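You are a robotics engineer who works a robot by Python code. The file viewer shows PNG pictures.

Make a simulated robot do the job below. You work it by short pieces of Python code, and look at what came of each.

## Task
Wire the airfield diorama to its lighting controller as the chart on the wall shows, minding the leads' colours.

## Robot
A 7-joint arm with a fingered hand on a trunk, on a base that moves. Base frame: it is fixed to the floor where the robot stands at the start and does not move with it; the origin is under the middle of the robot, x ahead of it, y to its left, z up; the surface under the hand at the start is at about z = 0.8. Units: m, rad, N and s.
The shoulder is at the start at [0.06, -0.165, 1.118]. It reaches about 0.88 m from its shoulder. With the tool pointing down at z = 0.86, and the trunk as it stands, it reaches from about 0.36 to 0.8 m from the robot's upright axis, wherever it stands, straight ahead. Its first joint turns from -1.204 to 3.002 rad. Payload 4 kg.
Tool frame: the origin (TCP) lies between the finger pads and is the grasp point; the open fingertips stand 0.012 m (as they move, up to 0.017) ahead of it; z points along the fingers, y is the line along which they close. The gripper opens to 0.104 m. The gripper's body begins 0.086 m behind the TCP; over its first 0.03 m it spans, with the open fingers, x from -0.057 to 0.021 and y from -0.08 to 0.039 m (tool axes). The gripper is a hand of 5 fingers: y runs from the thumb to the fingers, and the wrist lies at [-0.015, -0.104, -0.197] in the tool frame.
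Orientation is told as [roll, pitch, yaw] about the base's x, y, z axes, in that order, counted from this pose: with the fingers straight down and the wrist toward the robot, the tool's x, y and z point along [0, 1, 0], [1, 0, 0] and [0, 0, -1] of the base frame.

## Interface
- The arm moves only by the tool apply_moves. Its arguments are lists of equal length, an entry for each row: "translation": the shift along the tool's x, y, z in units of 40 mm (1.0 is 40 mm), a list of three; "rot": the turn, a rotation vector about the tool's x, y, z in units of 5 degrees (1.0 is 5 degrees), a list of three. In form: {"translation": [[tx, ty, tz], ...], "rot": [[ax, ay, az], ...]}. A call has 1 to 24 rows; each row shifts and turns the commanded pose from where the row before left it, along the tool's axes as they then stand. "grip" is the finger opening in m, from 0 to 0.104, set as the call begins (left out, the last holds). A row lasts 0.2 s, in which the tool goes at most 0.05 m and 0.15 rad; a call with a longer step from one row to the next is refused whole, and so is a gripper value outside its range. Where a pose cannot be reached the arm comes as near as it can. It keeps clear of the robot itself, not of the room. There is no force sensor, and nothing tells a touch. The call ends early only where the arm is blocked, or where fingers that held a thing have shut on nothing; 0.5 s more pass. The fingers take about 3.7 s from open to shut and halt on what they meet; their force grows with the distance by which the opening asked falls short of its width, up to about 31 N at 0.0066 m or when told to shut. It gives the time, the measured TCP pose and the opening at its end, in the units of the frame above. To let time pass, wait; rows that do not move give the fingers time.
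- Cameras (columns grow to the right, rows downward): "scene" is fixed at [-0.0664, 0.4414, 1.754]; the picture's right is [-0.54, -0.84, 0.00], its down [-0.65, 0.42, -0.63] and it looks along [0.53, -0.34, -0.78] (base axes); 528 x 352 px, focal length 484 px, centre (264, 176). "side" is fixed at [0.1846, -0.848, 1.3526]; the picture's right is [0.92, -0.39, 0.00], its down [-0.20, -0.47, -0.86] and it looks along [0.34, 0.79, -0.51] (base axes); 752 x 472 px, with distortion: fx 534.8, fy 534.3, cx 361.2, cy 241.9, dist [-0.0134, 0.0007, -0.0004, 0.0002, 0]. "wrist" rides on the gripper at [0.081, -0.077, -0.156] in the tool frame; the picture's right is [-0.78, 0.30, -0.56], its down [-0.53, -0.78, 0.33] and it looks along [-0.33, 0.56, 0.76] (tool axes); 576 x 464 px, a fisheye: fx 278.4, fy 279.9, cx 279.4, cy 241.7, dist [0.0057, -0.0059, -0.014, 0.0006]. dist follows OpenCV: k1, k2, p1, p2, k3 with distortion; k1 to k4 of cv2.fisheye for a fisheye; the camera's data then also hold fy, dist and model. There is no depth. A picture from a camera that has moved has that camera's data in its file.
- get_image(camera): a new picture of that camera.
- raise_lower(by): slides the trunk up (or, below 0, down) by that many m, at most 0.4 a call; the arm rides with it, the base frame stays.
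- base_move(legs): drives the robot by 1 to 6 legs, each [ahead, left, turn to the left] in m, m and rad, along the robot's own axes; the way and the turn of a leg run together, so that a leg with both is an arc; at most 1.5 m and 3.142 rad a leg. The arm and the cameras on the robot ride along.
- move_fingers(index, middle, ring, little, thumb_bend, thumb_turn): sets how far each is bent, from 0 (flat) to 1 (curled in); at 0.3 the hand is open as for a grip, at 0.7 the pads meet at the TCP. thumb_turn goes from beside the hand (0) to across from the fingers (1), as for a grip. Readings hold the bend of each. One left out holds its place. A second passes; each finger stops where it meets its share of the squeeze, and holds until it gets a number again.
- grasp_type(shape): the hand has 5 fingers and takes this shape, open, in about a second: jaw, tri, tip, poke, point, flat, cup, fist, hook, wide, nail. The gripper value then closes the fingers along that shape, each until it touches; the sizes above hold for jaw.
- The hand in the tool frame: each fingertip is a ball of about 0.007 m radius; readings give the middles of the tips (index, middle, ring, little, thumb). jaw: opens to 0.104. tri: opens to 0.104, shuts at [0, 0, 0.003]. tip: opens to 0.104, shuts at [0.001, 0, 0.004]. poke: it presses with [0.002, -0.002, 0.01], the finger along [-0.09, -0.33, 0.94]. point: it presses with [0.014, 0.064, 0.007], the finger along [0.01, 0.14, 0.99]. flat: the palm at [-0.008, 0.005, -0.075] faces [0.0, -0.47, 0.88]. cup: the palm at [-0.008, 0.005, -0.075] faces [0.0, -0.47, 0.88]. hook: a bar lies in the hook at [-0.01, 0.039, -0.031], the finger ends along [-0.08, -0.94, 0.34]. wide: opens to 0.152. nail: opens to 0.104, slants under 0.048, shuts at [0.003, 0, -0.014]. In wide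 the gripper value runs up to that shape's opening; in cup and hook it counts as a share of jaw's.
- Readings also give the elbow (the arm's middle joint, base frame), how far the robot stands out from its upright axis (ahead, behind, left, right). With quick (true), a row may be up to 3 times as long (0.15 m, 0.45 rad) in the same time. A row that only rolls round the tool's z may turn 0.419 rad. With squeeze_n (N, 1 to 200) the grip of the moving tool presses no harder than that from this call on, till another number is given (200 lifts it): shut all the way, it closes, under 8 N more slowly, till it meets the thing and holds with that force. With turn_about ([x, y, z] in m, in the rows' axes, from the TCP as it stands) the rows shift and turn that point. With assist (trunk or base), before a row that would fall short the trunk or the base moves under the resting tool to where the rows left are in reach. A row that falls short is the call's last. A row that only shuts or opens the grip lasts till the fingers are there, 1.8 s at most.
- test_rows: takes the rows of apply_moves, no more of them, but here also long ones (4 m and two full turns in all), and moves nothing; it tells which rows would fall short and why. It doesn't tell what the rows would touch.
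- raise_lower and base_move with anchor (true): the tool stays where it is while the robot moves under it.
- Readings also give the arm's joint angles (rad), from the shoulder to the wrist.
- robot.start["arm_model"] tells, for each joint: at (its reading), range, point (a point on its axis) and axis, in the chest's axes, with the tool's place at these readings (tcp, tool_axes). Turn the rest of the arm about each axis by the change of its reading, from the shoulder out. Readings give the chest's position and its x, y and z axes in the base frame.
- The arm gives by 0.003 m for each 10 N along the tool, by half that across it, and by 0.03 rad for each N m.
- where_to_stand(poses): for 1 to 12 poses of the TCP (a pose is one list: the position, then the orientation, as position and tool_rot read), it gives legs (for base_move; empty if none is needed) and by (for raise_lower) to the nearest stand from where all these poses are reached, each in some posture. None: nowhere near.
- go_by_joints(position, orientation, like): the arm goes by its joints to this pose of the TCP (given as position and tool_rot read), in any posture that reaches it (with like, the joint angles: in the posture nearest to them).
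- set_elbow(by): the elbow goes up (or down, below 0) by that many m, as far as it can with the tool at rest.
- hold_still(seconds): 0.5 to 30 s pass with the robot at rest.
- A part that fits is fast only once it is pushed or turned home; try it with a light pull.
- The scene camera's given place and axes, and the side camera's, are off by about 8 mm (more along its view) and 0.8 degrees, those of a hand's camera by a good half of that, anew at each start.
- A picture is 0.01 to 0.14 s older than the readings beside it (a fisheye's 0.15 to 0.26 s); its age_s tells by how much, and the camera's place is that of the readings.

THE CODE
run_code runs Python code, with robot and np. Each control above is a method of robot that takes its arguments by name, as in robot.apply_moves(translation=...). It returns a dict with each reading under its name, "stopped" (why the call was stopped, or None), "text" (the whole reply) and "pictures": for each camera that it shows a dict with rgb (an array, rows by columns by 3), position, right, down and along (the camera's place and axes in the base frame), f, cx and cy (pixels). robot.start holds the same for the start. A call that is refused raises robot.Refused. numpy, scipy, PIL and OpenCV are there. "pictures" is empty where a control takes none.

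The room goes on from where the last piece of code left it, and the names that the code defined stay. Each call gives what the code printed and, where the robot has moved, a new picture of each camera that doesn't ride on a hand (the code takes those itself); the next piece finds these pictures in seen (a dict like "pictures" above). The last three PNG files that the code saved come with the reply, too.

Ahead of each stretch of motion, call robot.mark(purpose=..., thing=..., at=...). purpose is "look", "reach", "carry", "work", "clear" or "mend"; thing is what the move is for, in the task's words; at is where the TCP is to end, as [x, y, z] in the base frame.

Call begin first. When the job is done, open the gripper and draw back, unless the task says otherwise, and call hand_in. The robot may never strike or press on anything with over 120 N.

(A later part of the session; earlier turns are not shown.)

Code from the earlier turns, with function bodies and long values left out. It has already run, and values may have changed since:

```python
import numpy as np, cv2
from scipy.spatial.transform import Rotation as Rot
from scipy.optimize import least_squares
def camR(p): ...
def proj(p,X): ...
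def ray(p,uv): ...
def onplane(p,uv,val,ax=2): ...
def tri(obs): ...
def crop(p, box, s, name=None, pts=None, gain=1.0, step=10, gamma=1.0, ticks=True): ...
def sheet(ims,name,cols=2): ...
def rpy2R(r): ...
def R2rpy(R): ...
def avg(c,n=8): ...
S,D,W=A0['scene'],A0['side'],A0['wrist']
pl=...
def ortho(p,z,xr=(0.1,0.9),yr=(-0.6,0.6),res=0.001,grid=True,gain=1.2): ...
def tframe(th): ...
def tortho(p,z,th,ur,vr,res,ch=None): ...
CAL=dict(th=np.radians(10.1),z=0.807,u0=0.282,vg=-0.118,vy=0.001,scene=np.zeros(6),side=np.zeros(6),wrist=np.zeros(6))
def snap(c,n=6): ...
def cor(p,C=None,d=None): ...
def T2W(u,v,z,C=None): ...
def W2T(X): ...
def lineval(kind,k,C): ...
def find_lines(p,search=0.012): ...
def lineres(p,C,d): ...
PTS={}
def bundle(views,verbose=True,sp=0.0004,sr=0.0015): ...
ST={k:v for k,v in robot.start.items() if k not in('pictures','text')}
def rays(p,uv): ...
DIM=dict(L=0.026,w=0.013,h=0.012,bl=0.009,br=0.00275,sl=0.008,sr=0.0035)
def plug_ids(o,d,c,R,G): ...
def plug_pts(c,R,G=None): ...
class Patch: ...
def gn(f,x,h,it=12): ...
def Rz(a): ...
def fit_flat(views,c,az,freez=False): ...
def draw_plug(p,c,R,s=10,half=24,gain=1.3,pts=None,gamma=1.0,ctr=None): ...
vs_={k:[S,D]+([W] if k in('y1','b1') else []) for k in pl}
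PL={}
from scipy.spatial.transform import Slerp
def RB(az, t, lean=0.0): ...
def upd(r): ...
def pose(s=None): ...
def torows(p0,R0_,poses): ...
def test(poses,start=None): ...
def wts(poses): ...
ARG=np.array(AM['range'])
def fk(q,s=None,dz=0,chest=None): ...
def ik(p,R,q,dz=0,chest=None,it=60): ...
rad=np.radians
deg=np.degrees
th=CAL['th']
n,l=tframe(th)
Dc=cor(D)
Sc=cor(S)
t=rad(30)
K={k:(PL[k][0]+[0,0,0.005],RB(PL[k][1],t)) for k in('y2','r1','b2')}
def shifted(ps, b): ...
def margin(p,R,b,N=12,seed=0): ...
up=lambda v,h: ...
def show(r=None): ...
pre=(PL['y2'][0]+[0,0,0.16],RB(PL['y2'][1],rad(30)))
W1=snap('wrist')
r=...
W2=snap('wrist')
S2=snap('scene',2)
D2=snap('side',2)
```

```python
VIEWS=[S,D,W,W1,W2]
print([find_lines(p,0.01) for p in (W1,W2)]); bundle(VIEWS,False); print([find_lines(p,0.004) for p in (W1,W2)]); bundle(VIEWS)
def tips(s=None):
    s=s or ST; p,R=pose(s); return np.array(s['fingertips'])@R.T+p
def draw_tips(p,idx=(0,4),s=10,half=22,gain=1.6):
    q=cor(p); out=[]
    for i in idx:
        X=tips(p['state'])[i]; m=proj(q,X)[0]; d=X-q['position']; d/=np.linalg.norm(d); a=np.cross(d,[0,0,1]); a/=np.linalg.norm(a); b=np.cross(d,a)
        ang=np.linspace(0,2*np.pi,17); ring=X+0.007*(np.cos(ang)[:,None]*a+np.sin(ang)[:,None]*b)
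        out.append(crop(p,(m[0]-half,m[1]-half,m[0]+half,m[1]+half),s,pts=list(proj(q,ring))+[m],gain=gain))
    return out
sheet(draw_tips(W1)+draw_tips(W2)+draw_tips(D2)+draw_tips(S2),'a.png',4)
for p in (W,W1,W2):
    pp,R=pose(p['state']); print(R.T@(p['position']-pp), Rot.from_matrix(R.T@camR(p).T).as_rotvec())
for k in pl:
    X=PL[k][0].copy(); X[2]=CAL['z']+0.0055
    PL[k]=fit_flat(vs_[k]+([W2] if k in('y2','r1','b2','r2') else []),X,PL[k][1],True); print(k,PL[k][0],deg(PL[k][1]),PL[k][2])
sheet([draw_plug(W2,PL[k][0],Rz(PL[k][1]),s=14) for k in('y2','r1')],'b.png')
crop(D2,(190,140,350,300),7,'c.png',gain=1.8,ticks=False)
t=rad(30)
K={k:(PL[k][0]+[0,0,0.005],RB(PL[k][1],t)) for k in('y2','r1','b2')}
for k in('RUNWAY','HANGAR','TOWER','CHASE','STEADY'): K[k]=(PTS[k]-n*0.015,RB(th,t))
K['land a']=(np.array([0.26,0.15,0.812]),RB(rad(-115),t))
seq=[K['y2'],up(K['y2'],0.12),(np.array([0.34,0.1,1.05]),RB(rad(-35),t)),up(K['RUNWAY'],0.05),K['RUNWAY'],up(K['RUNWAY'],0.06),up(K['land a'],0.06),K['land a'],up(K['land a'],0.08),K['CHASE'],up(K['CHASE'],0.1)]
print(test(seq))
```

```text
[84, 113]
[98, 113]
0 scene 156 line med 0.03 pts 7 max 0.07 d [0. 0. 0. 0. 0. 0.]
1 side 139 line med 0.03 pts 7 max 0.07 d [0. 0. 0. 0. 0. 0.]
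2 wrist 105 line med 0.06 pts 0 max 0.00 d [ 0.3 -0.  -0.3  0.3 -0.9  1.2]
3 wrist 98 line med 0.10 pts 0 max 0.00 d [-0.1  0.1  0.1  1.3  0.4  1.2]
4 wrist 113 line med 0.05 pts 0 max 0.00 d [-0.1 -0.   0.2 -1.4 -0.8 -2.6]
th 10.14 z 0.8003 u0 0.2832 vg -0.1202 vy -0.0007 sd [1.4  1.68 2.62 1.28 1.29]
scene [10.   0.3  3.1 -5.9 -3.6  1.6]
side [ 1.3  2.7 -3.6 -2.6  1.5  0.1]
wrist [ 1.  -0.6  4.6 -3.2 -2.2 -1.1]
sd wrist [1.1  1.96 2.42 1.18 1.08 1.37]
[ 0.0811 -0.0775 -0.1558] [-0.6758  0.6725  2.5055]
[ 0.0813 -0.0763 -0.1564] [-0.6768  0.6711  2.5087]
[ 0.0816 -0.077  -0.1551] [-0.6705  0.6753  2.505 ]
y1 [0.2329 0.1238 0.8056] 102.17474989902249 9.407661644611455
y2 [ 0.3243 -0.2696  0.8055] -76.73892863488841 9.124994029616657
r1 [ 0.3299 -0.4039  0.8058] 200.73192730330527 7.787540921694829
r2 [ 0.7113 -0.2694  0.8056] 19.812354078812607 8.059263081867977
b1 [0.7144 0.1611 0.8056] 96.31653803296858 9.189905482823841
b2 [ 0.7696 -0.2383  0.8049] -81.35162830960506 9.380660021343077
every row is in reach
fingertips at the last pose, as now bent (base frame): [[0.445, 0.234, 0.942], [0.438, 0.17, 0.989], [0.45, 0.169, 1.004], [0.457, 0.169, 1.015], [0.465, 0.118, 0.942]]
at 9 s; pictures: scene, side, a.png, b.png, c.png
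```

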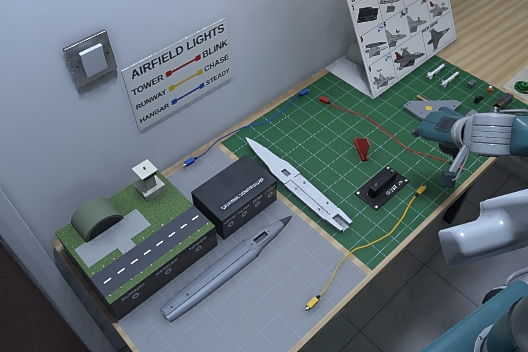

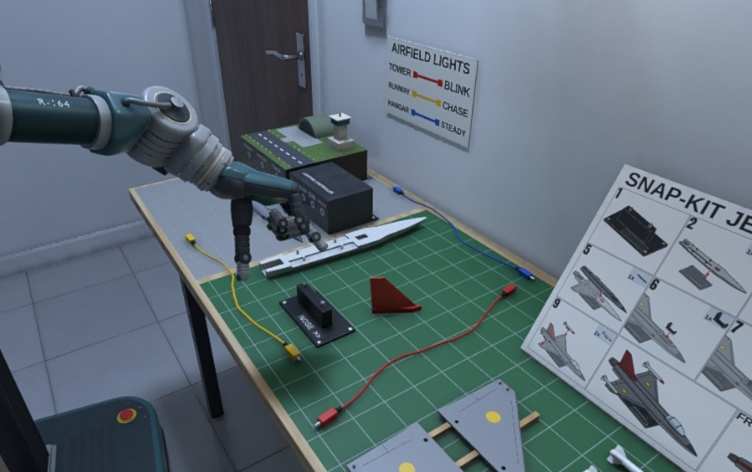

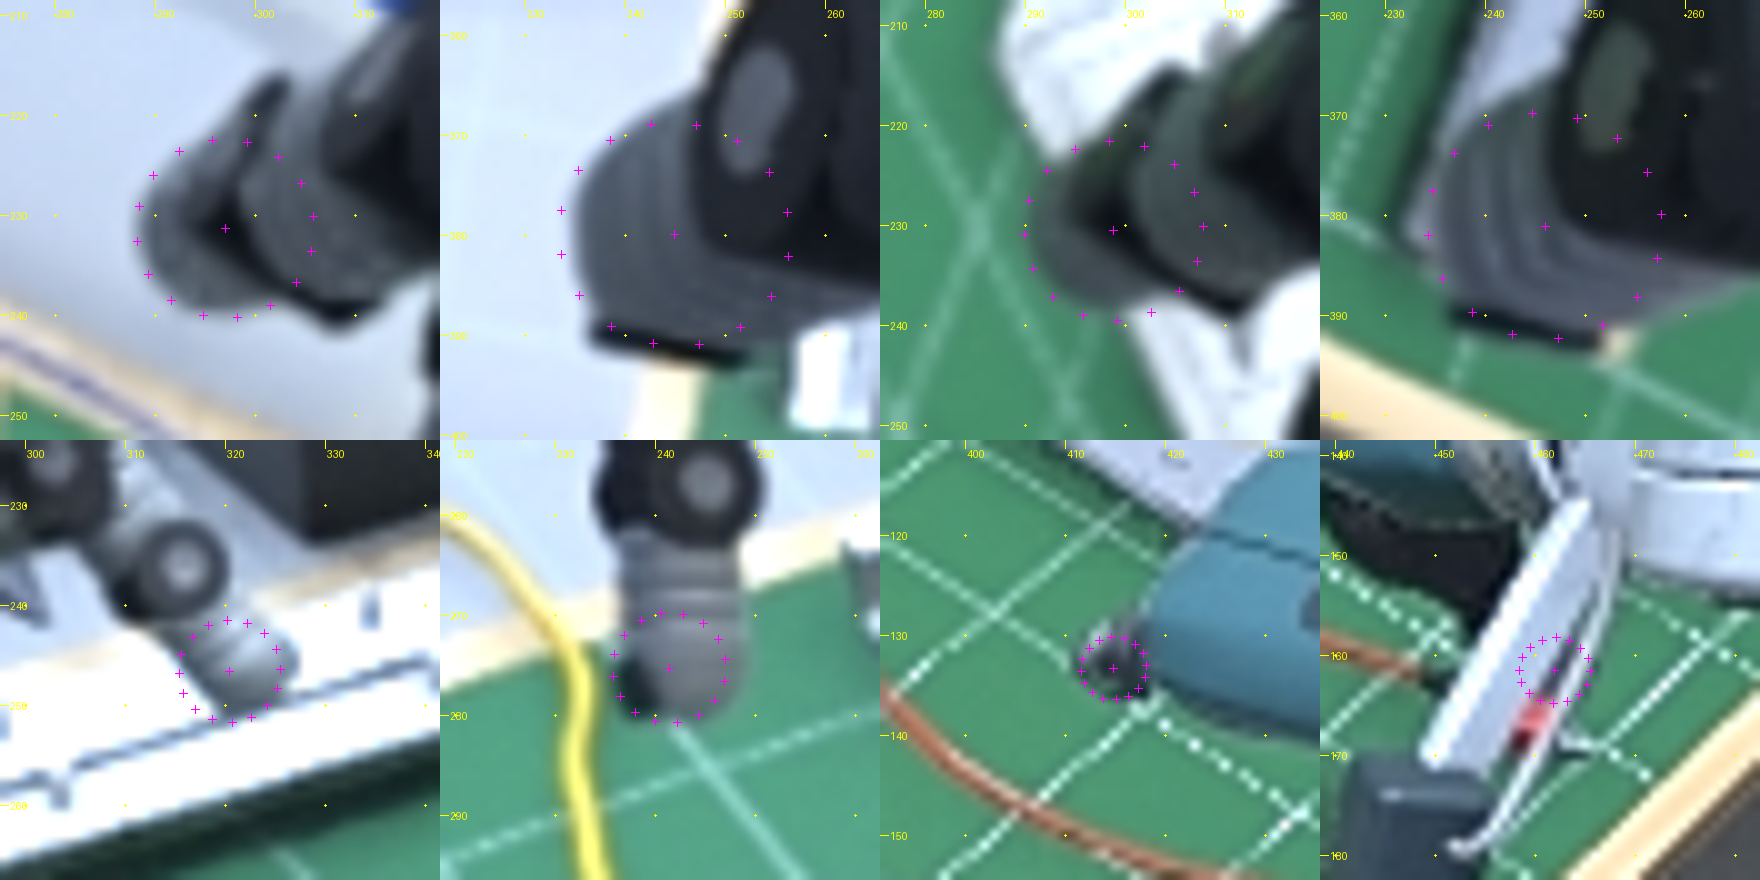

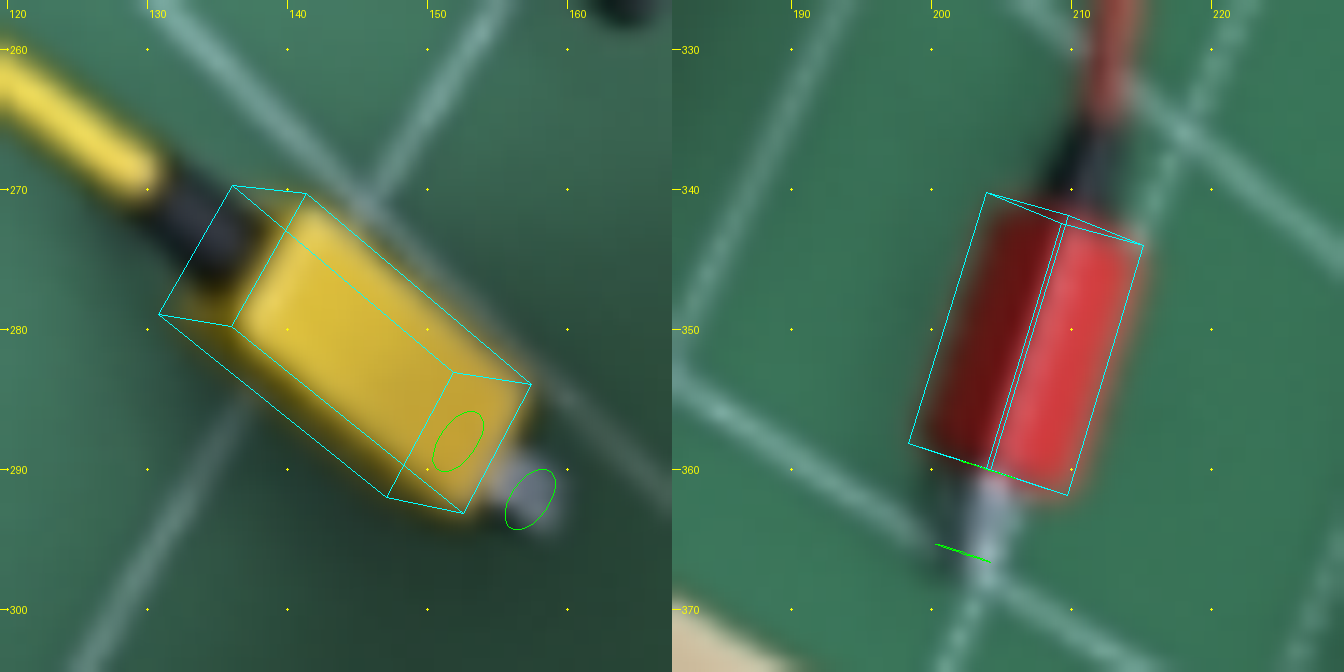

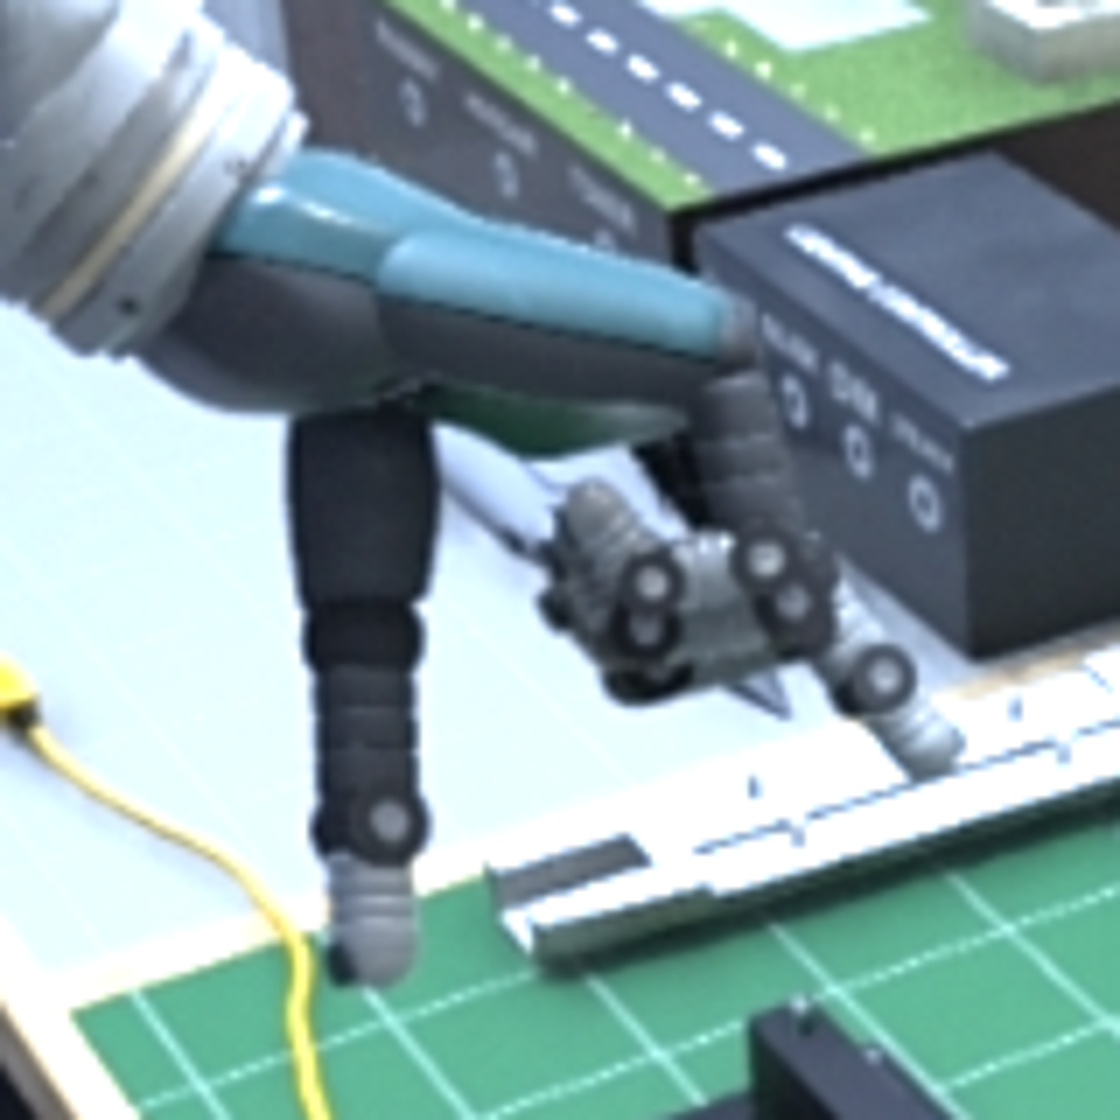

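```python
pp,R=pose(); q=cor(D2); JN={}
for nm,uv,x in [('little PIP',(298.9,219.4),-0.052),('little DIP',(282.5,222.8),-0.046),('ring PIP',(302.8,225.4),-0.036),('ring DIP',(282.1,228.6),-0.034),('mid DIP',(281.5,235),-0.017),('index DIP',(315.8,236.1),-0.007)]:
    o,d=ray(q,uv); o=R.T@(o-pp); d=R.T@d; X=o+d*(x-o[0])/d[0]; JN[nm]=X
    out=[]
    for t_ in (20,25,30,35,40):
        c,s=np.cos(rad(t_)),np.sin(rad(t_)); xx=-X[0]; zz=0.004-X[2]-0.008
        out.append((t_,round((xx*c-zz*s)*1e3),round((xx*s+zz*c)*1e3)))
    print(nm,X,out)
crop(W2,(270,190,390,320),8,'a.png',pts=proj(cor(W2),[pp+R@(JN[k]+[0.015,0,0]) for k in('mid DIP','index DIP')]),gain=2.5)
```

```text
little PIP [-0.052   0.0156 -0.0445] [(20, 35, 56), (25, 30, 59), (30, 25, 61), (35, 19, 63), (40, 14, 64)]
little DIP [-0.046  -0.0042 -0.0467] [(20, 29, 56), (25, 24, 58), (30, 18, 60), (35, 13, 61), (40, 8, 62)]
ring PIP [-0.036   0.0256 -0.0351] [(20, 23, 42), (25, 19, 43), (30, 16, 45), (35, 12, 46), (40, 8, 47)]
ring DIP [-0.034  -0.002  -0.0396] [(20, 20, 45), (25, 16, 47), (30, 12, 48), (35, 7, 49), (40, 3, 49)]
mid DIP [-0.017   0.0016 -0.0314] [(20, 7, 32), (25, 4, 32), (30, 1, 32), (35, -2, 32), (40, -5, 32)]
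index DIP [-0.007   0.0528 -0.0143] [(20, 3, 12), (25, 2, 12), (30, 1, 12), (35, 0, 12), (40, -1, 12)]
at 9 s; pictures: a.png
```

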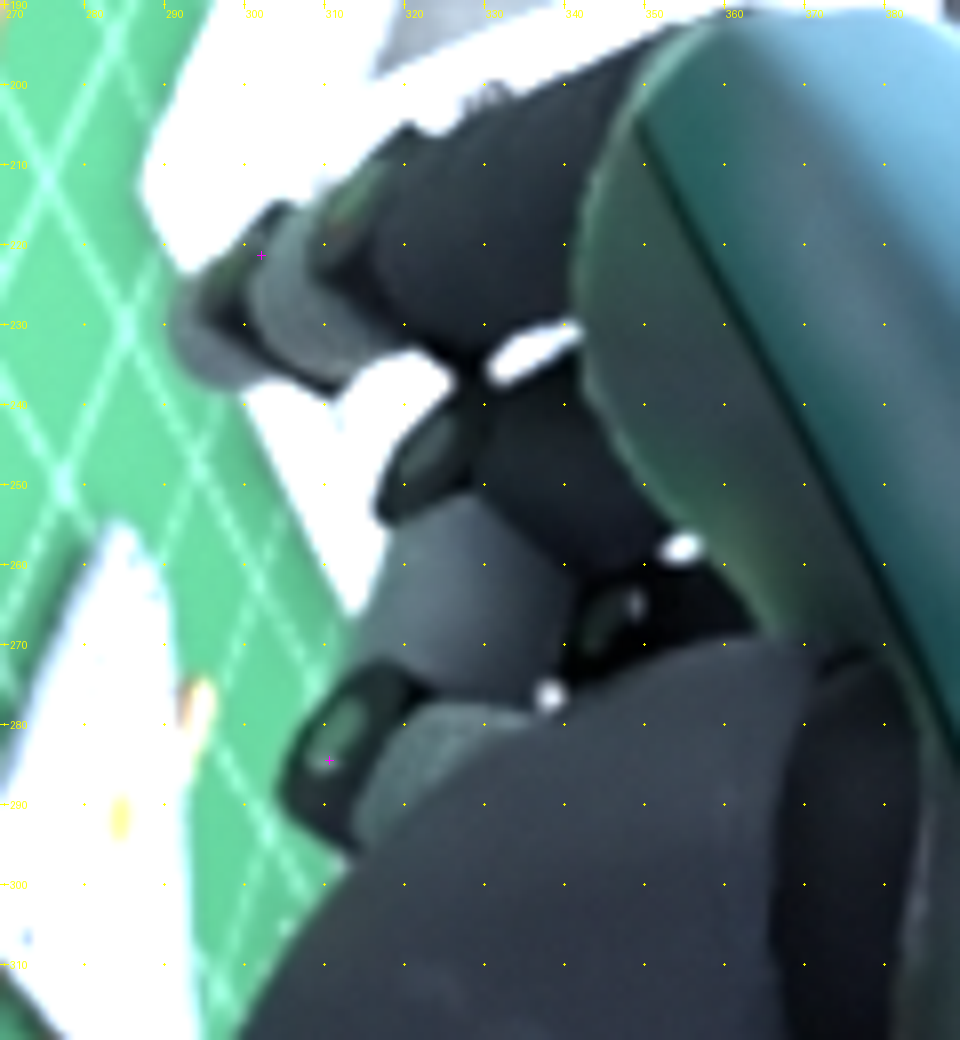

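```python
lib6=r'''
from scipy.interpolate import PchipInterpolator, CubicSpline
from scipy.spatial.transform import RotationSpline
def path(way,start=None,v=0.04,w=0.12,nmin=1,ease=True):
    way=[start or pose()]+list(way); Pn=np.array([a for a,b in way]); Rs=Rot.from_matrix([b for a,b in way])
    seg=np.maximum(np.maximum(np.linalg.norm(np.diff(Pn,axis=0),axis=1)/v,(Rs[:-1].inv()*Rs[1:]).magnitude()/w),1e-4)
    s=np.concatenate([[0],np.cumsum(seg)]); fp=PchipInterpolator(s,Pn); fr=Slerp(s,Rs)
    u=np.linspace(0,s[-1],400); Q=fp(u); RR=fr(u)
    c=np.concatenate([[0],np.cumsum(np.maximum(np.linalg.norm(np.diff(Q,axis=0),axis=1)/v,(RR[:-1].inv()*RR[1:]).magnitude()/w)+1e-9)])
    N=max(nmin,int(np.ceil(c[-1]+(1.1 if ease and c[-1]>1 else 0)))); wts_=np.ones(N)
    if ease and N>2: wts_[0]=0.5; wts_[-1]=0.4
    uu=np.interp(np.cumsum(wts_)/wts_.sum()*c[-1],c,u)
    return [(fp(x),fr(min(x,s[-1])).as_matrix()) for x in uu]
def go(way,start=None,v=0.04,w=0.12,nmin=1,ease=True,check=True,**kw):
    st=start or pose(); ps=path(way,st,v,w,nmin,ease); tr,ro=torows(*st,ps)
    for i in range(0,len(tr),24):
        if check:
            tx=robot.test_rows(translation=tr[i:i+24],rot=ro[i:i+24])['text']
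            if not tx.startswith('every'): raise RuntimeError(tx)
        r=upd(robot.apply_moves(translation=tr[i:i+24],rot=ro[i:i+24],**kw))
        if r['stopped']: print('STOPPED',r['text']); raise RuntimeError(r['stopped'])
    p,R=pose(); print('rows',len(tr),'t',ST['t'],'at',p,'err mm',((p-way[-1][0])*1000).round(1),'rot err deg',deg(Rot.from_matrix(R@way[-1][1].T).as_rotvec()).round(2),'grip',ST['grip_width'],'q',ST['joint angles'])
    return r
def shift(d,nrows=1,R=None,**kw):
    R=pose()[1] if R is None else R; p0=pose()[0]
    r=upd(robot.apply_moves(translation=[(R.T@np.array(d,float)/nrows/0.04).tolist()]*nrows,rot=[[0,0,0]]*nrows,**kw))
    print('shift: moved (u,v,z) mm',(W2T(pose()[0]-p0)*1000).round(1),'now',W2T(pose()[0]),'rot',ST['tool_rot'],'grip',ST['grip_width'],'tips',ST['fingertips'][0],ST['fingertips'][4],r['stopped'])
    return r
def mark(purpose,thing,at): robot.mark(purpose=purpose,thing=thing,at=[round(float(v),4) for v in at])
def locate(p,search=0.005):
    # refine one hand-camera view on the mats' grid (and known points)
    for s_ in (search,0.003):
        find_lines(p,s_)
        def f(d):
            a=lineres(p,CAL,d)/0.15; r=[np.sign(a)*np.sqrt(4*np.log1p(a*a/4)),d/np.array([.0005]*3+[.003]*3)]
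            for k,uv in p.get('pts',{}).items(): r.append((proj(cor(p,CAL,d),PTS[k])[0]-uv)/0.15)
            return np.concatenate(r)
        p['d']=least_squares(f,p['d'],x_scale=0.001).x
    a=lineres(p,CAL,p['d']); print('view: lines',len(a),'med',np.median(abs(a)).round(2) if len(a) else None,'d',(p['d']*1000).round(1))
    return p
def mount(views):
    ts=[];rs=[]
    for p in views:
        if p['cam']!='wrist': continue
        pp,R=pose(p['state']); ts.append(R.T@(p['position']-pp)); rs.append(R.T@camR(p).T)
    return np.mean(ts,0),Rot.from_matrix(rs).mean().as_matrix()
def vpose(p):
    # tool pose from a located hand-camera view
    tm,Rm=mount(ALLW); R=Rot.from_rotvec(p['d'][3:]).as_matrix()@camR(p).T@Rm.T
    return np.array(p['position'])+p['d'][:3]-R@tm,R
def look(n=6):
    p=locate(snap('wrist',n)); ALLW.append(p); a,R=vpose(p); b,R2=pose()
    print(' tool by view',W2T(a),'minus reading mm',((a-b)*1000).round(1),'mrad',(Rot.from_matrix(R@R2.T).as_rotvec()*1000).round(1))
    return p
TILT=rad(30)
def grasp_pose(c,az,pinch=(0.0005,0,0.004),h=0.0078,back=0.001,t=None,lean=0):
    R=RB(az,TILT if t is None else t,lean); X=np.array([c[0]-back*np.cos(az),c[1]-back*np.sin(az),CAL['z']+h])
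    return X-R@np.array(pinch),R
'''
exec(lib6); open('lib6.py','w').write(lib6)
ALLW=[W,W1,W2]
g=grasp_pose(PL['y2'][0],PL['y2'][1])
mark('reach','yellow lead, first plug',g[0])
r=go([up(g,0.025)],nmin=12,grip=0.026)
print(r['text']); print(r['pictures'].keys())
W3=look(); D3=snap('side',2)
sheet([crop(W3,(170,210,330,370),6,gain=1.5),crop(D3,(250,290,330,370),12,gain=1.5)],'a.png')
```

```text
rows 12 t 12.2 at [ 0.3219 -0.2659  0.8364] err mm [-1.8  1.2 -0.4] rot err deg [-0.12  0.15 -0.25] grip 0.0236 q [0.236, 1.466, -0.833, 2.002, 0.243, -0.799, 0.763]
t: 12.2
position: [0.3219, -0.2659, 0.8364]
tool_rot: [-0.525, 0.003, 0.227]
grip_width: 0.0236
shape: tip
bend: [0.59, 0.93, 0.95, 0.96, 0.6, 1.0]
fingertips: [[-0.0006, 0.0201, 0.0031], [-0.0084, -0.003, -0.0471], [-0.0254, -0.0066, -0.0555], [-0.0358, -0.0076, -0.062], [0.0002, -0.0215, 0.0034]]
joint angles: [0.236, 1.466, -0.833, 2.002, 0.243, -0.799, 0.763]
elbow: [-0.0431, -0.343, 1.1692]
joints allow a turn about the tool's z of: [4.363, -3.665]
trunk travel left (down, up): [-0.713, 0.197]
robot x, y, heading: [-0.1252, 0.1611, -0.001]
stands out: [0.493, 0.24, 0.24, 0.575]
chest position: [-0.1259, 0.157, 1.217]
chest axes: [[1.0, -0.0019, -0.0012], [0.0019, 1.0, 0.0039], [0.0012, -0.0039, 1.0]]
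dict_keys([])
view: lines 46 med 0.04 d [-0.8  0.4 -0.   1.3  0.2 -0.2]
 tool by view [ 0.2707 -0.3188  0.8363] minus reading mm [ 0.7 -0.3 -0.1] mrad [0.2 0.6 0.6]
at 12 s; pictures: scene, side, a.png
```

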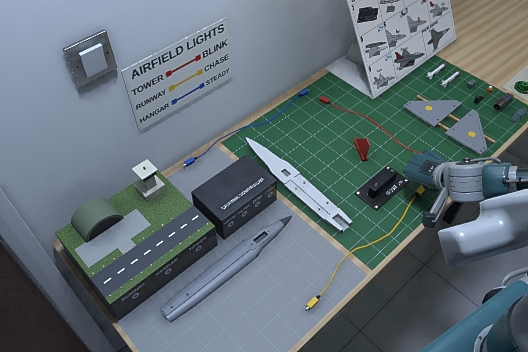

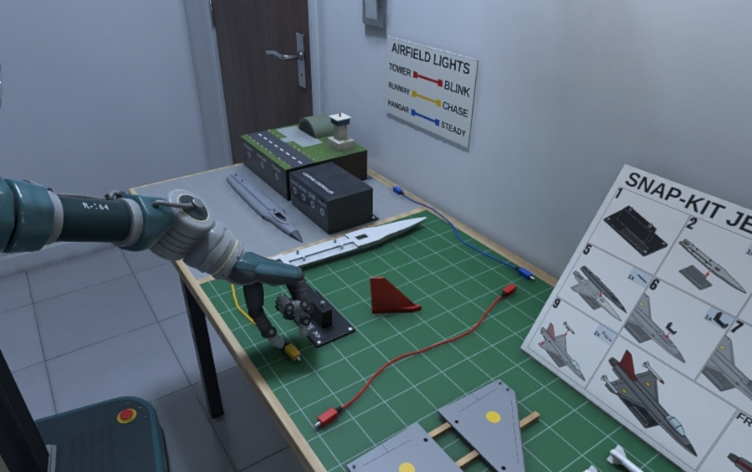

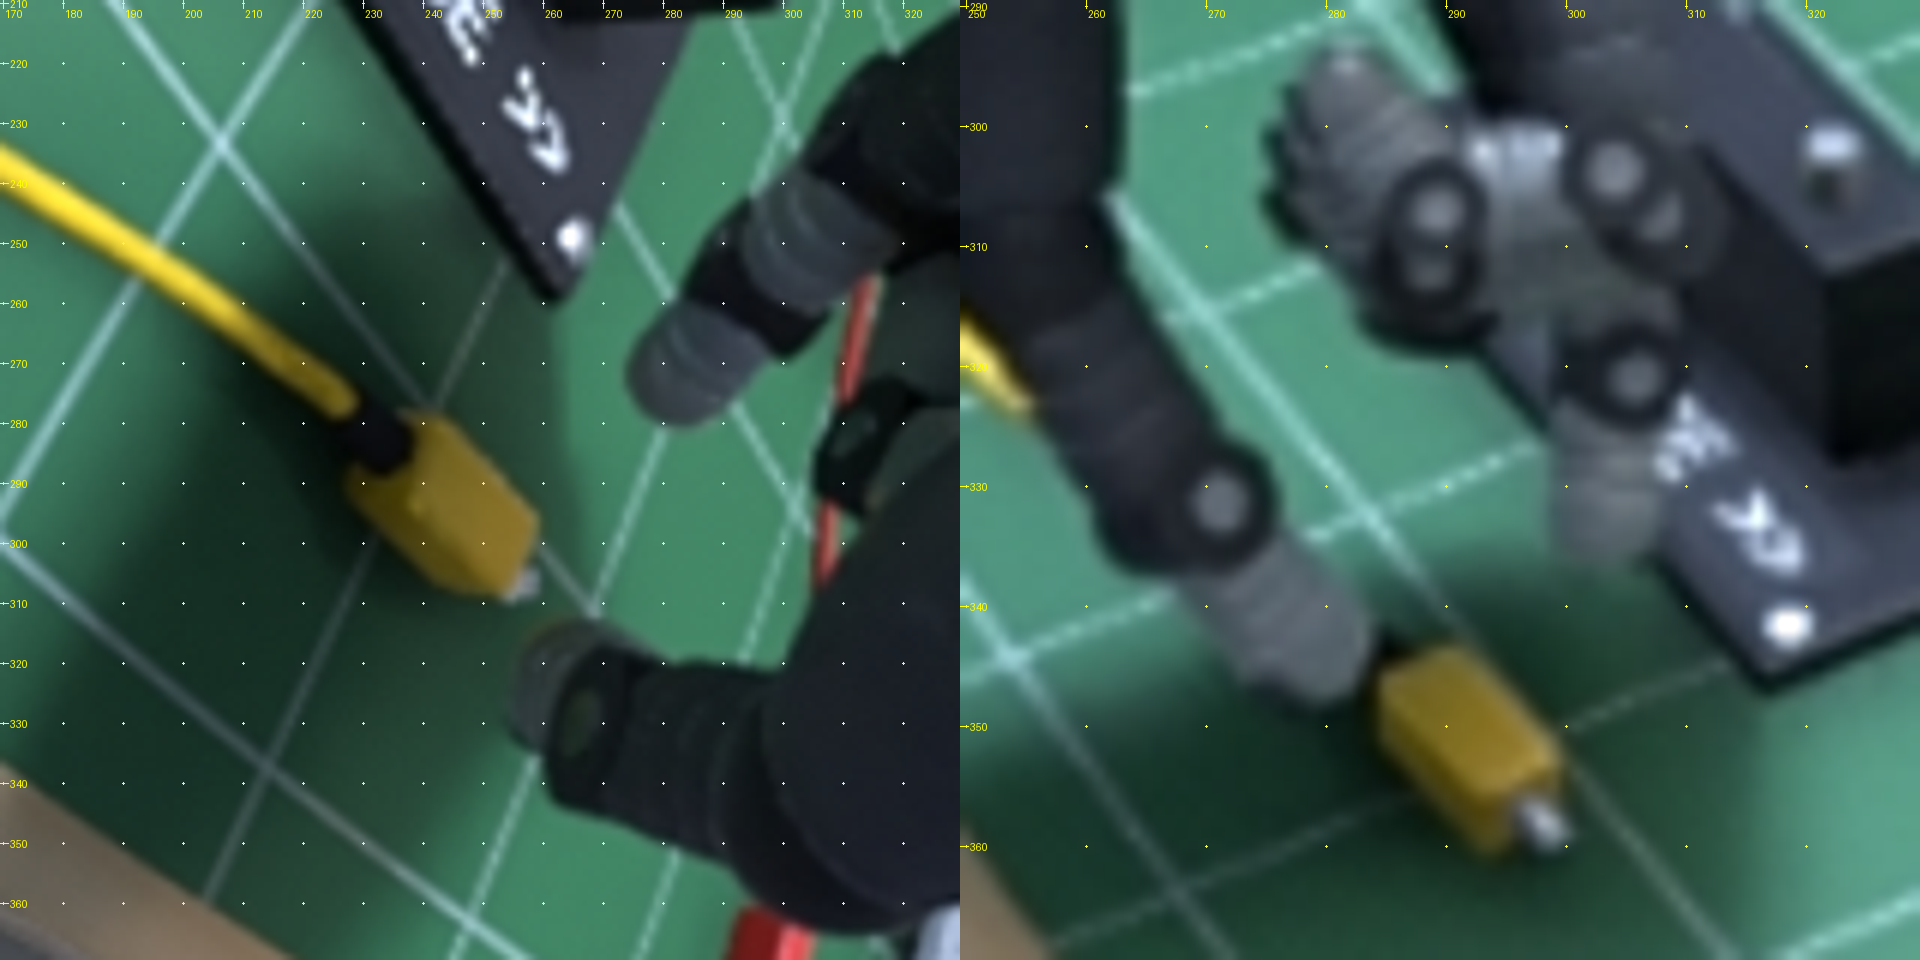

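```python
VIEWS=[S,D,W,W1,W2,W3]; bundle(VIEWS,sp=0.0005,sr=0.002)
vs2={k:vs_[k]+([W2] if k in('y2','r1') else [])+([W3] if k=='y2' else []) for k in pl}
DIM.update(L=0.024,w=0.0115,h=0.011,bl=0.0095,br=0.00275,sl=0.01,sr=0.0033)
for k in pl: PL[k]=fit_flat(vs2[k],PL[k][0],PL[k][1],True)
for rep in range(2):
    ps={k:[Patch(p,PL[k][0],Rz(PL[k][1])) for p in vs2[k] if p['cam']!='scene'] for k in('y2','r1','y1')}
    keys=list(DIM)
    f=lambda x:np.concatenate([q.res(PL[k][0],Rz(PL[k][1]),dict(zip(keys,x))) for k in ps for q in ps[k]])
    x,e,sd=gn(f,list(DIM.values()),[.0002]*7); DIM.update(zip(keys,x)); print((x*1000).round(2),e)
    for k in pl: PL[k]=fit_flat(vs2[k],PL[k][0],PL[k][1],True)
for k in pl: print(k,PL[k][0],W2T(PL[k][0]),np.degrees(PL[k][1]),PL[k][2])
sheet(draw_tips(W3,s=14)+draw_tips(D3,s=14),'a.png',2)
sheet([draw_plug(p,PL['y2'][0],Rz(PL['y2'][1]),s=14,gain=2) for p in(W3,W2)],'b.png')
```

```text
0 scene 156 line med 0.03 pts 7 max 0.07 d [0. 0. 0. 0. 0. 0.]
1 side 139 line med 0.03 pts 7 max 0.07 d [0. 0. 0. 0. 0. 0.]
2 wrist 105 line med 0.05 pts 0 max 0.00 d [ 0.3  0.  -0.4  0.2 -0.8  1.3]
3 wrist 98 line med 0.10 pts 0 max 0.00 d [-0.1  0.1  0.1  1.2  0.4  1.4]
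4 wrist 113 line med 0.05 pts 0 max 0.00 d [ 0.2 -0.2  0.3 -1.9 -0.9 -2.7]
5 wrist 46 line med 0.05 pts 0 max 0.00 d [-0.4  0.2  0.   0.8  0.1 -0.2]
th 10.15 z 0.8010 u0 0.2834 vg -0.1200 vy -0.0005 sd [1.46 1.67 2.62 1.27 1.28]
scene [ 9.8 -0.1  2.4 -5.9 -3.8  1.4]
side [ 1.4  1.9 -3.7 -2.5  1.2 -0. ]
wrist [ 1.3 -1.   3.8 -2.9 -2.4 -0.9]
sd wrist [1.09 1.95 2.42 1.34 1.14 1.41]
[25.45 11.5  10.77  9.    2.82  9.69  3.75] 7.246879023102486
[25.54 11.53 10.53  8.97  2.83  9.8   3.75] 7.213036546818778
y1 [0.233  0.1242 0.8062] [0.2512 0.0812 0.8062] 102.17870949075055 10.065199912230185
y2 [ 0.3245 -0.2693  0.8064] [ 0.2719 -0.3222  0.8064] -76.51483854635397 7.531074122610896
r1 [ 0.3302 -0.4035  0.8065] [ 0.2539 -0.4554  0.8065] 201.0046870679609 7.635393599801295
r2 [ 0.7111 -0.269   0.8065] [ 0.6526 -0.3901  0.8065] 20.307451421489464 9.249033264741136
b1 [0.7143 0.1617 0.8065] [0.7316 0.0333 0.8065] 96.20501221829562 9.545520165602747
b2 [ 0.7695 -0.2381  0.8062] [ 0.7155 -0.37    0.8062] -83.45740115118603 9.087326428910682
at 12 s; pictures: a.png, b.png
```

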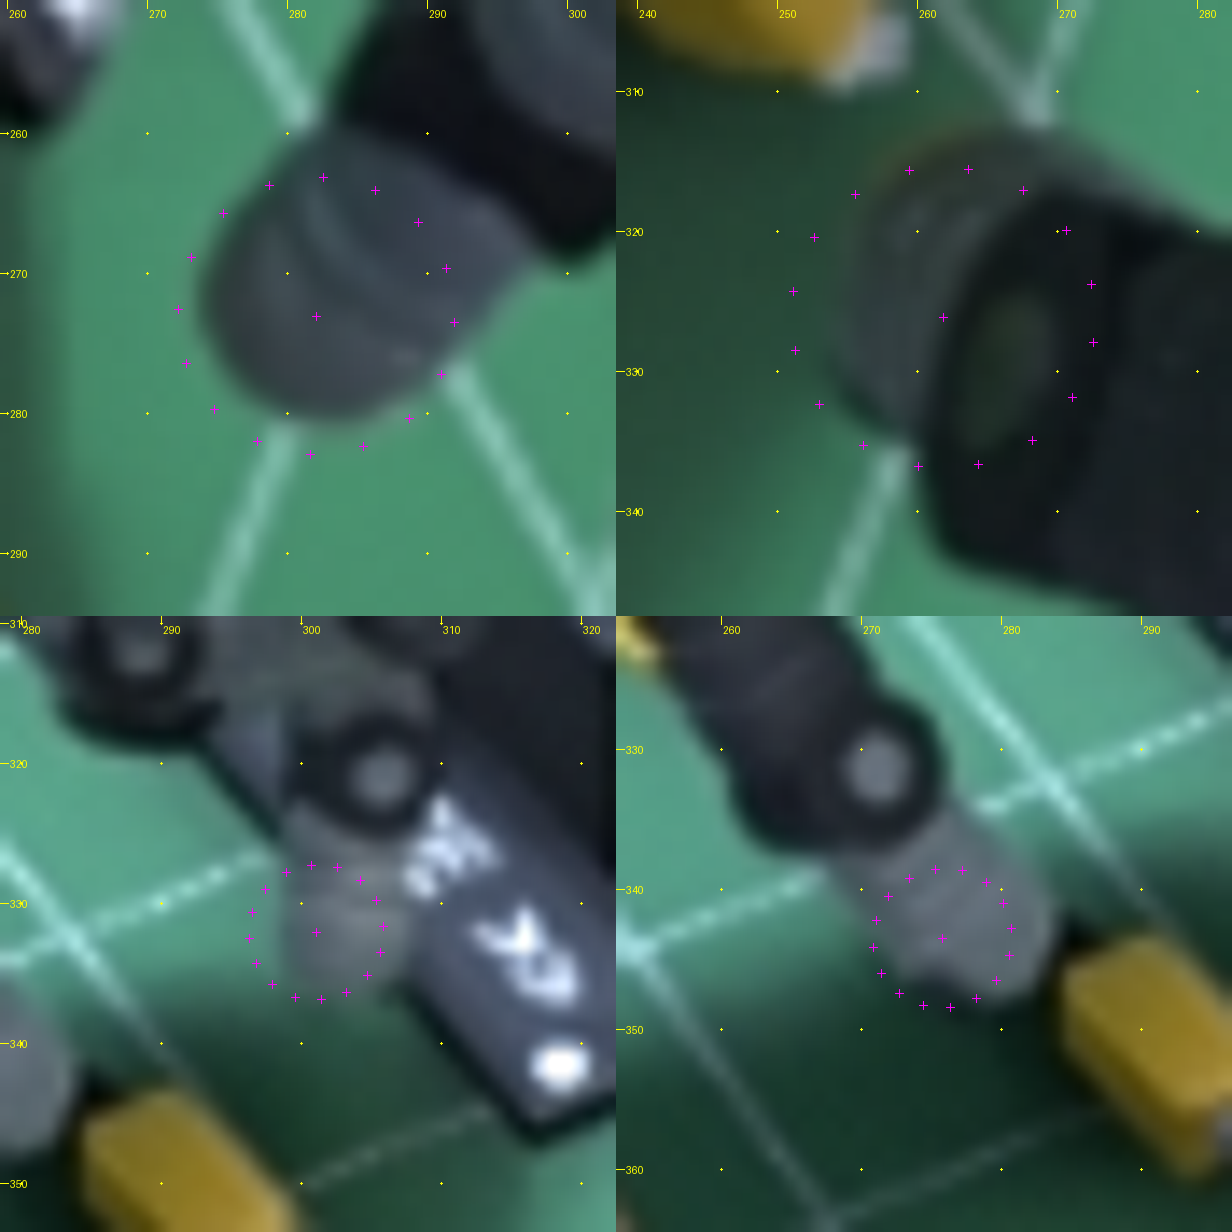

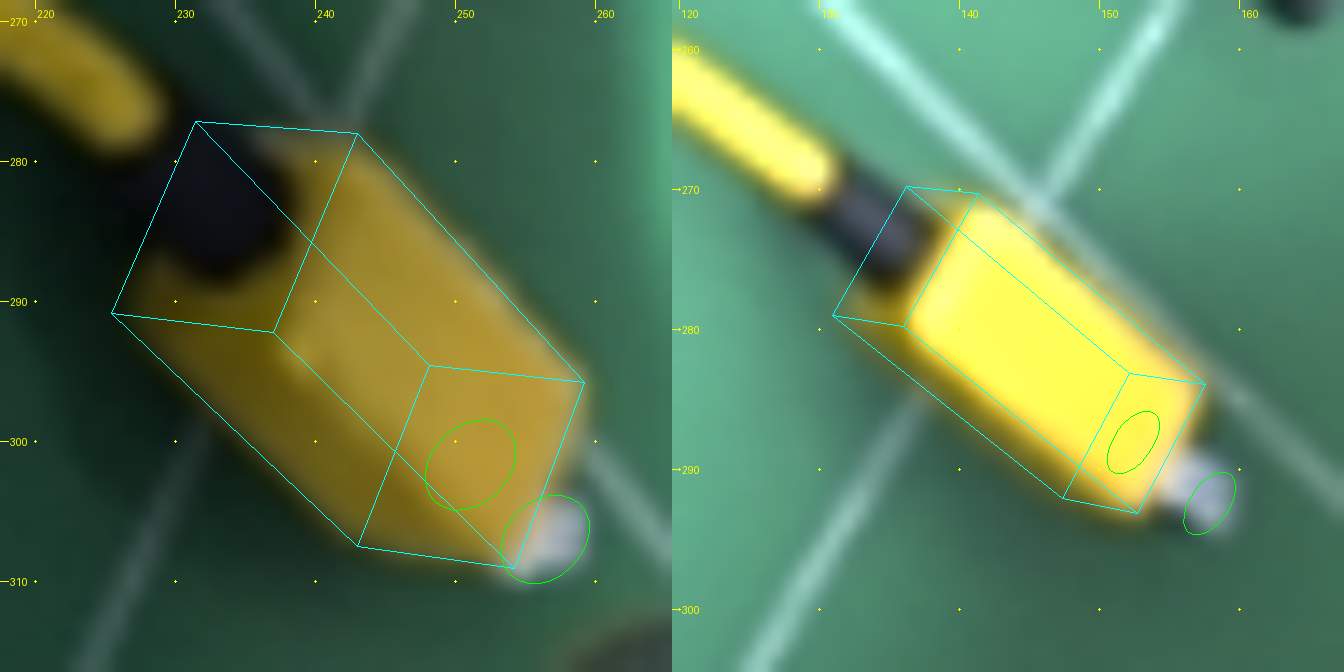

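```python
DIM.update(L=0.0256,w=0.0116,h=0.0107,bl=0.0092,br=0.00275,sl=0.0098,sr=0.0035)
I_,e1=tri([(cor(W3),(283.0,271.0)),(cor(D3),(303.2,331.6))]); T_,e2=tri([(cor(W3),(265,323.5)),(cor(D3),(277.7,342.6))])
pv,Rv=vpose(W3); print(I_,e1,T_,e2); print(Rv.T@(I_-pv),Rv.T@(T_-pv))
I2,e1=tri([(cor(W2),(299.6,229.6)),(cor(D2),(320.6,246.2))]); T2,e2=tri([(cor(W2),(246.7,380.2)),(cor(D2),(242.6,275))])
p2,R2=vpose(W2); print(e1,e2,R2.T@(I2-p2),R2.T@(T2-p2),W2['state']['fingertips'])
```

```text
[ 0.3448 -0.2637  0.8337] [0.00042315359227853726, 0.0004231535922784356] [ 0.304  -0.2725  0.8344] [4.550289933049432e-05, 4.550289933055045e-05]
[-0.0005  0.0218  0.0034] [-0.0003 -0.0199  0.0026]
[0.0001426436993729813, 0.00014264369937286227] [0.0003651465166083197, 0.0003651465166083685] [-0.0005  0.059   0.0003] [-0.0006 -0.0586  0.0004] [[-0.0003, 0.0579, 0.0021], [-0.0076, -0.004, -0.0473], [-0.0254, -0.0066, -0.0555], [-0.0375, -0.0088, -0.0612], [0.0002, -0.0602, 0.0014]]
at 12 s; pictures: none, as the robot has not moved
```

```python
PINCH=(-0.0002,0.0008,0.003)
g=grasp_pose(PL['y2'][0],PL['y2'][1],PINCH,back=0.0005)
go([g],start=vpose(W3),v=0.012)
r=shift([0,0,0],grip=0.0); print(r['text'])
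W4=look(); D4=snap('side',2)
sheet([draw_plug(W4,PL['y2'][0],Rz(PL['y2'][1]),s=10,half=40,gain=2),draw_plug(D4,PL['y2'][0],Rz(PL['y2'][1]),s=14,half=28,gain=2)],'a.png')
```

```text
rows 4 t 13.3 at [ 0.323  -0.2667  0.8135] err mm [-0.2  0.6  2.2] rot err deg [-0.17  0.14  0.04] grip 0.0235 q [0.211, 1.419, -0.846, 1.953, 0.178, -0.773, 0.784]
shift: moved (u,v,z) mm [ 0.9  1.  -1.5] now [ 0.2718 -0.3185  0.812 ] rot [-0.526, 0.001, 0.236] grip 0.0041 tips [0.0011, 0.0101, 0.0046] [-0.0001, -0.0097, 0.0018] None
t: 14.8
position: [0.3237, -0.2656, 0.812]
tool_rot: [-0.526, 0.001, 0.236]
grip_width: 0.0041
shape: tip
bend: [0.66, 0.96, 0.98, 0.99, 0.67, 1.0]
fingertips: [[0.0011, 0.0101, 0.0046], [-0.0091, -0.0033, -0.0517], [-0.0246, -0.0071, -0.0594], [-0.0363, -0.0069, -0.0655], [-0.0001, -0.0097, 0.0018]]
joint angles: [0.213, 1.417, -0.845, 1.951, 0.178, -0.775, 0.782]
elbow: [-0.0394, -0.3355, 1.1527]
joints allow a turn about the tool's z of: [4.363, -3.665]
trunk travel left (down, up): [-0.713, 0.197]
robot x, y, heading: [-0.1252, 0.1611, -0.001]
stands out: [0.488, 0.24, 0.24, 0.572]
chest position: [-0.1263, 0.1573, 1.2171]
chest axes: [[1.0, -0.0021, -0.0009], [0.0021, 1.0, 0.0036], [0.0009, -0.0036, 1.0]]
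view: lines 39 med 0.04 d [ 1.3  1.2  0.2  0.5 -2.2  1.2]
 tool by view [ 0.2717 -0.3183  0.8129] minus reading mm [-0.1  0.1  0.9] mrad [-0.6  0.4  0.4]
at 15 s; pictures: scene, side, a.png
```

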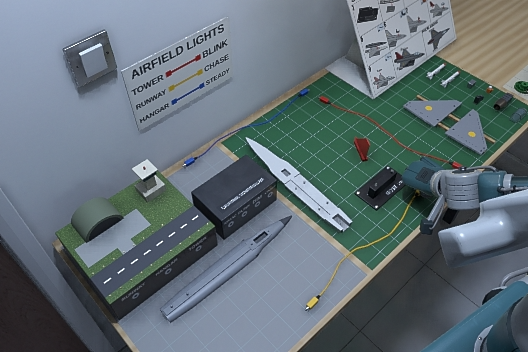

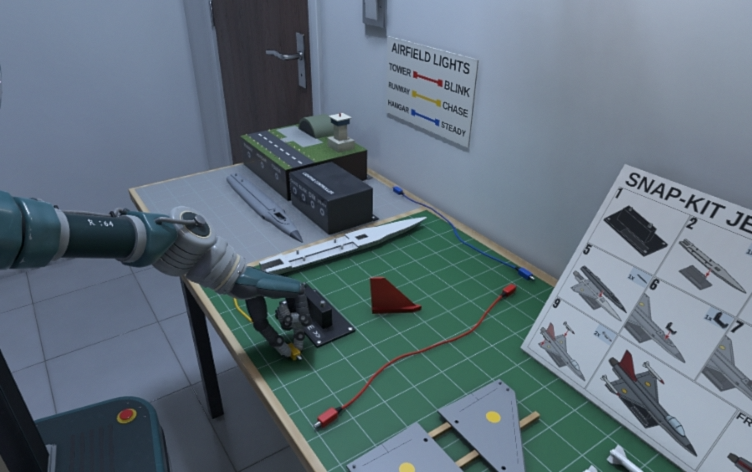

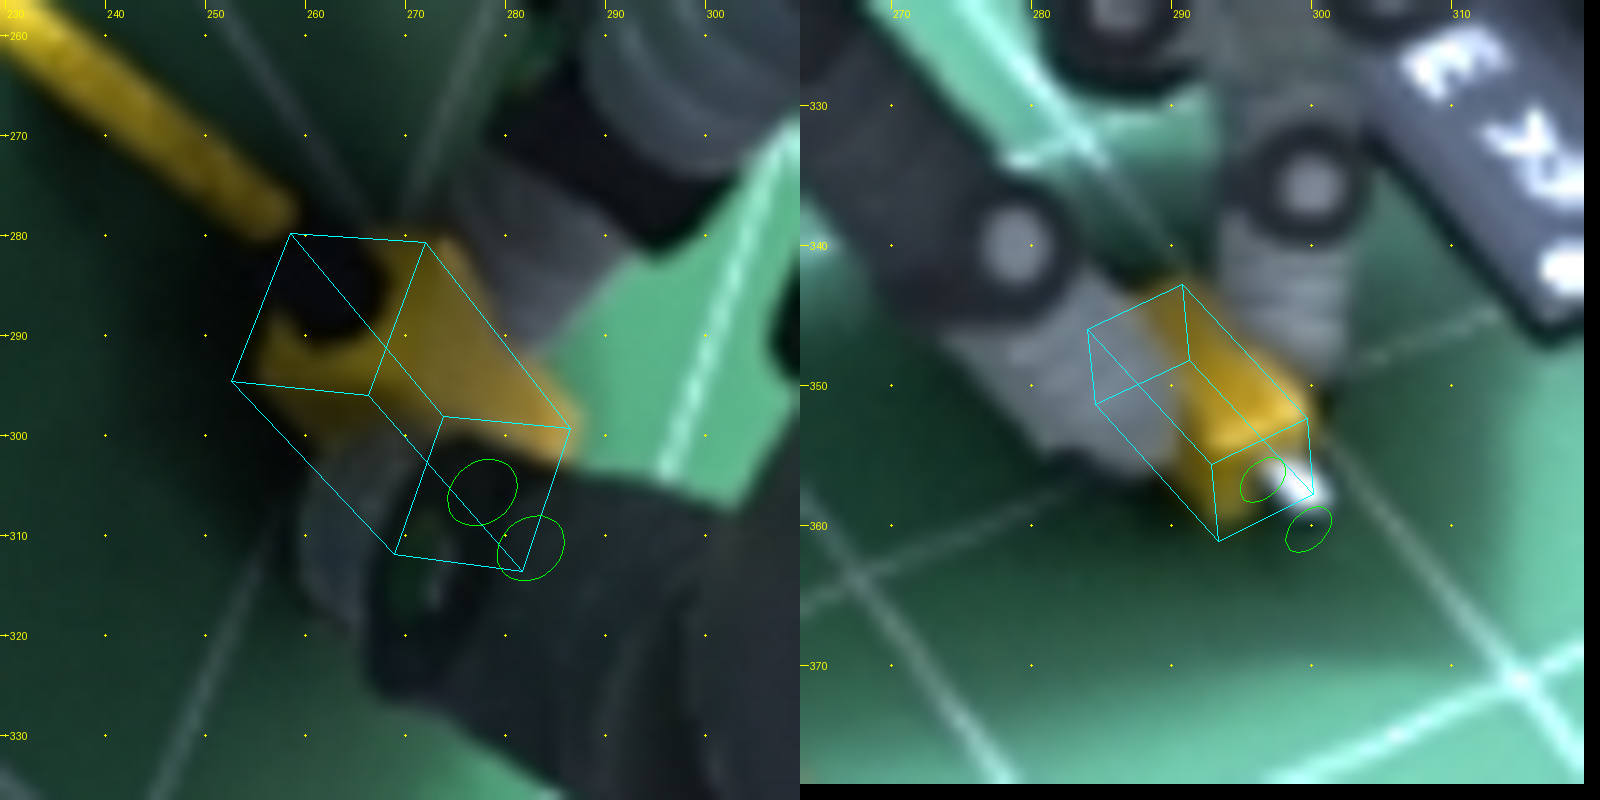

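```python
th=CAL['th']; n,l=tframe(th)
mark('carry','yellow lead to RUNWAY socket',PTS['RUNWAY']-n*0.045+[0,0,0.005])
go([(np.array([0.322,-0.255,0.85]),g[1]),(np.array([0.32,-0.19,0.98]),RB(rad(-72),TILT))],v=0.03)
show()
W5=look(); D5=snap('side',2); S5=snap('scene',2)
def inhand(p,c,R): a,Ra=vpose(p); return Ra.T@(c-a),Ra.T@R
def inworld(p,H): a,Ra=vpose(p) if isinstance(p,dict) else p; return a+Ra@H[0],Ra@H[1]
H=inhand(W4,PL['y2'][0]+[0,0,0.0015],Rz(PL['y2'][1]))
sheet([draw_plug(W5,*inworld(W5,H),s=10,half=40,gain=1.6),draw_plug(D5,*inworld(W5,H),s=14,half=28,gain=1.6)],'a.png')
```

```text
rows 8 t 16.8 at [ 0.3199 -0.1922  0.9786] err mm [-0.1 -2.2 -1.4] rot err deg [0.32 0.04 0.11] grip 0.0049 q [0.401, 1.58, -0.628, 2.325, 0.632, -1.065, 0.545]
{'stopped': None, 't': 16.8, 'position': [0.3199, -0.1922, 0.9786], 'tool_rot': [-0.518, -0.001, 0.316], 'grip_width': 0.0049, 'bend': [0.66, 1.0, 1.0, 1.0, 0.67, 1.0], 'fingertips': [[0.0011, 0.0101, 0.0046], [-0.0094, -0.0022, -0.0594], [-0.0241, -0.0044, -0.0649], [-0.0362, -0.0047, -0.0701], [0.0004, -0.0109, 0.003]], 'joint angles': [0.401, 1.58, -0.628, 2.325, 0.632, -1.065, 0.545], 'robot x, y, heading': [-0.1252, 0.1611, -0.001]}
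view: lines 102 med 0.04 d [ 0.   1.2 -0.9 -1.3 -2.6  1.2]
 tool by view [ 0.2807 -0.2453  0.9786] minus reading mm [-0.3  0.2 -0. ] mrad [-0.5 -3.3  0.6]
at 17 s; pictures: scene, side, a.png
```

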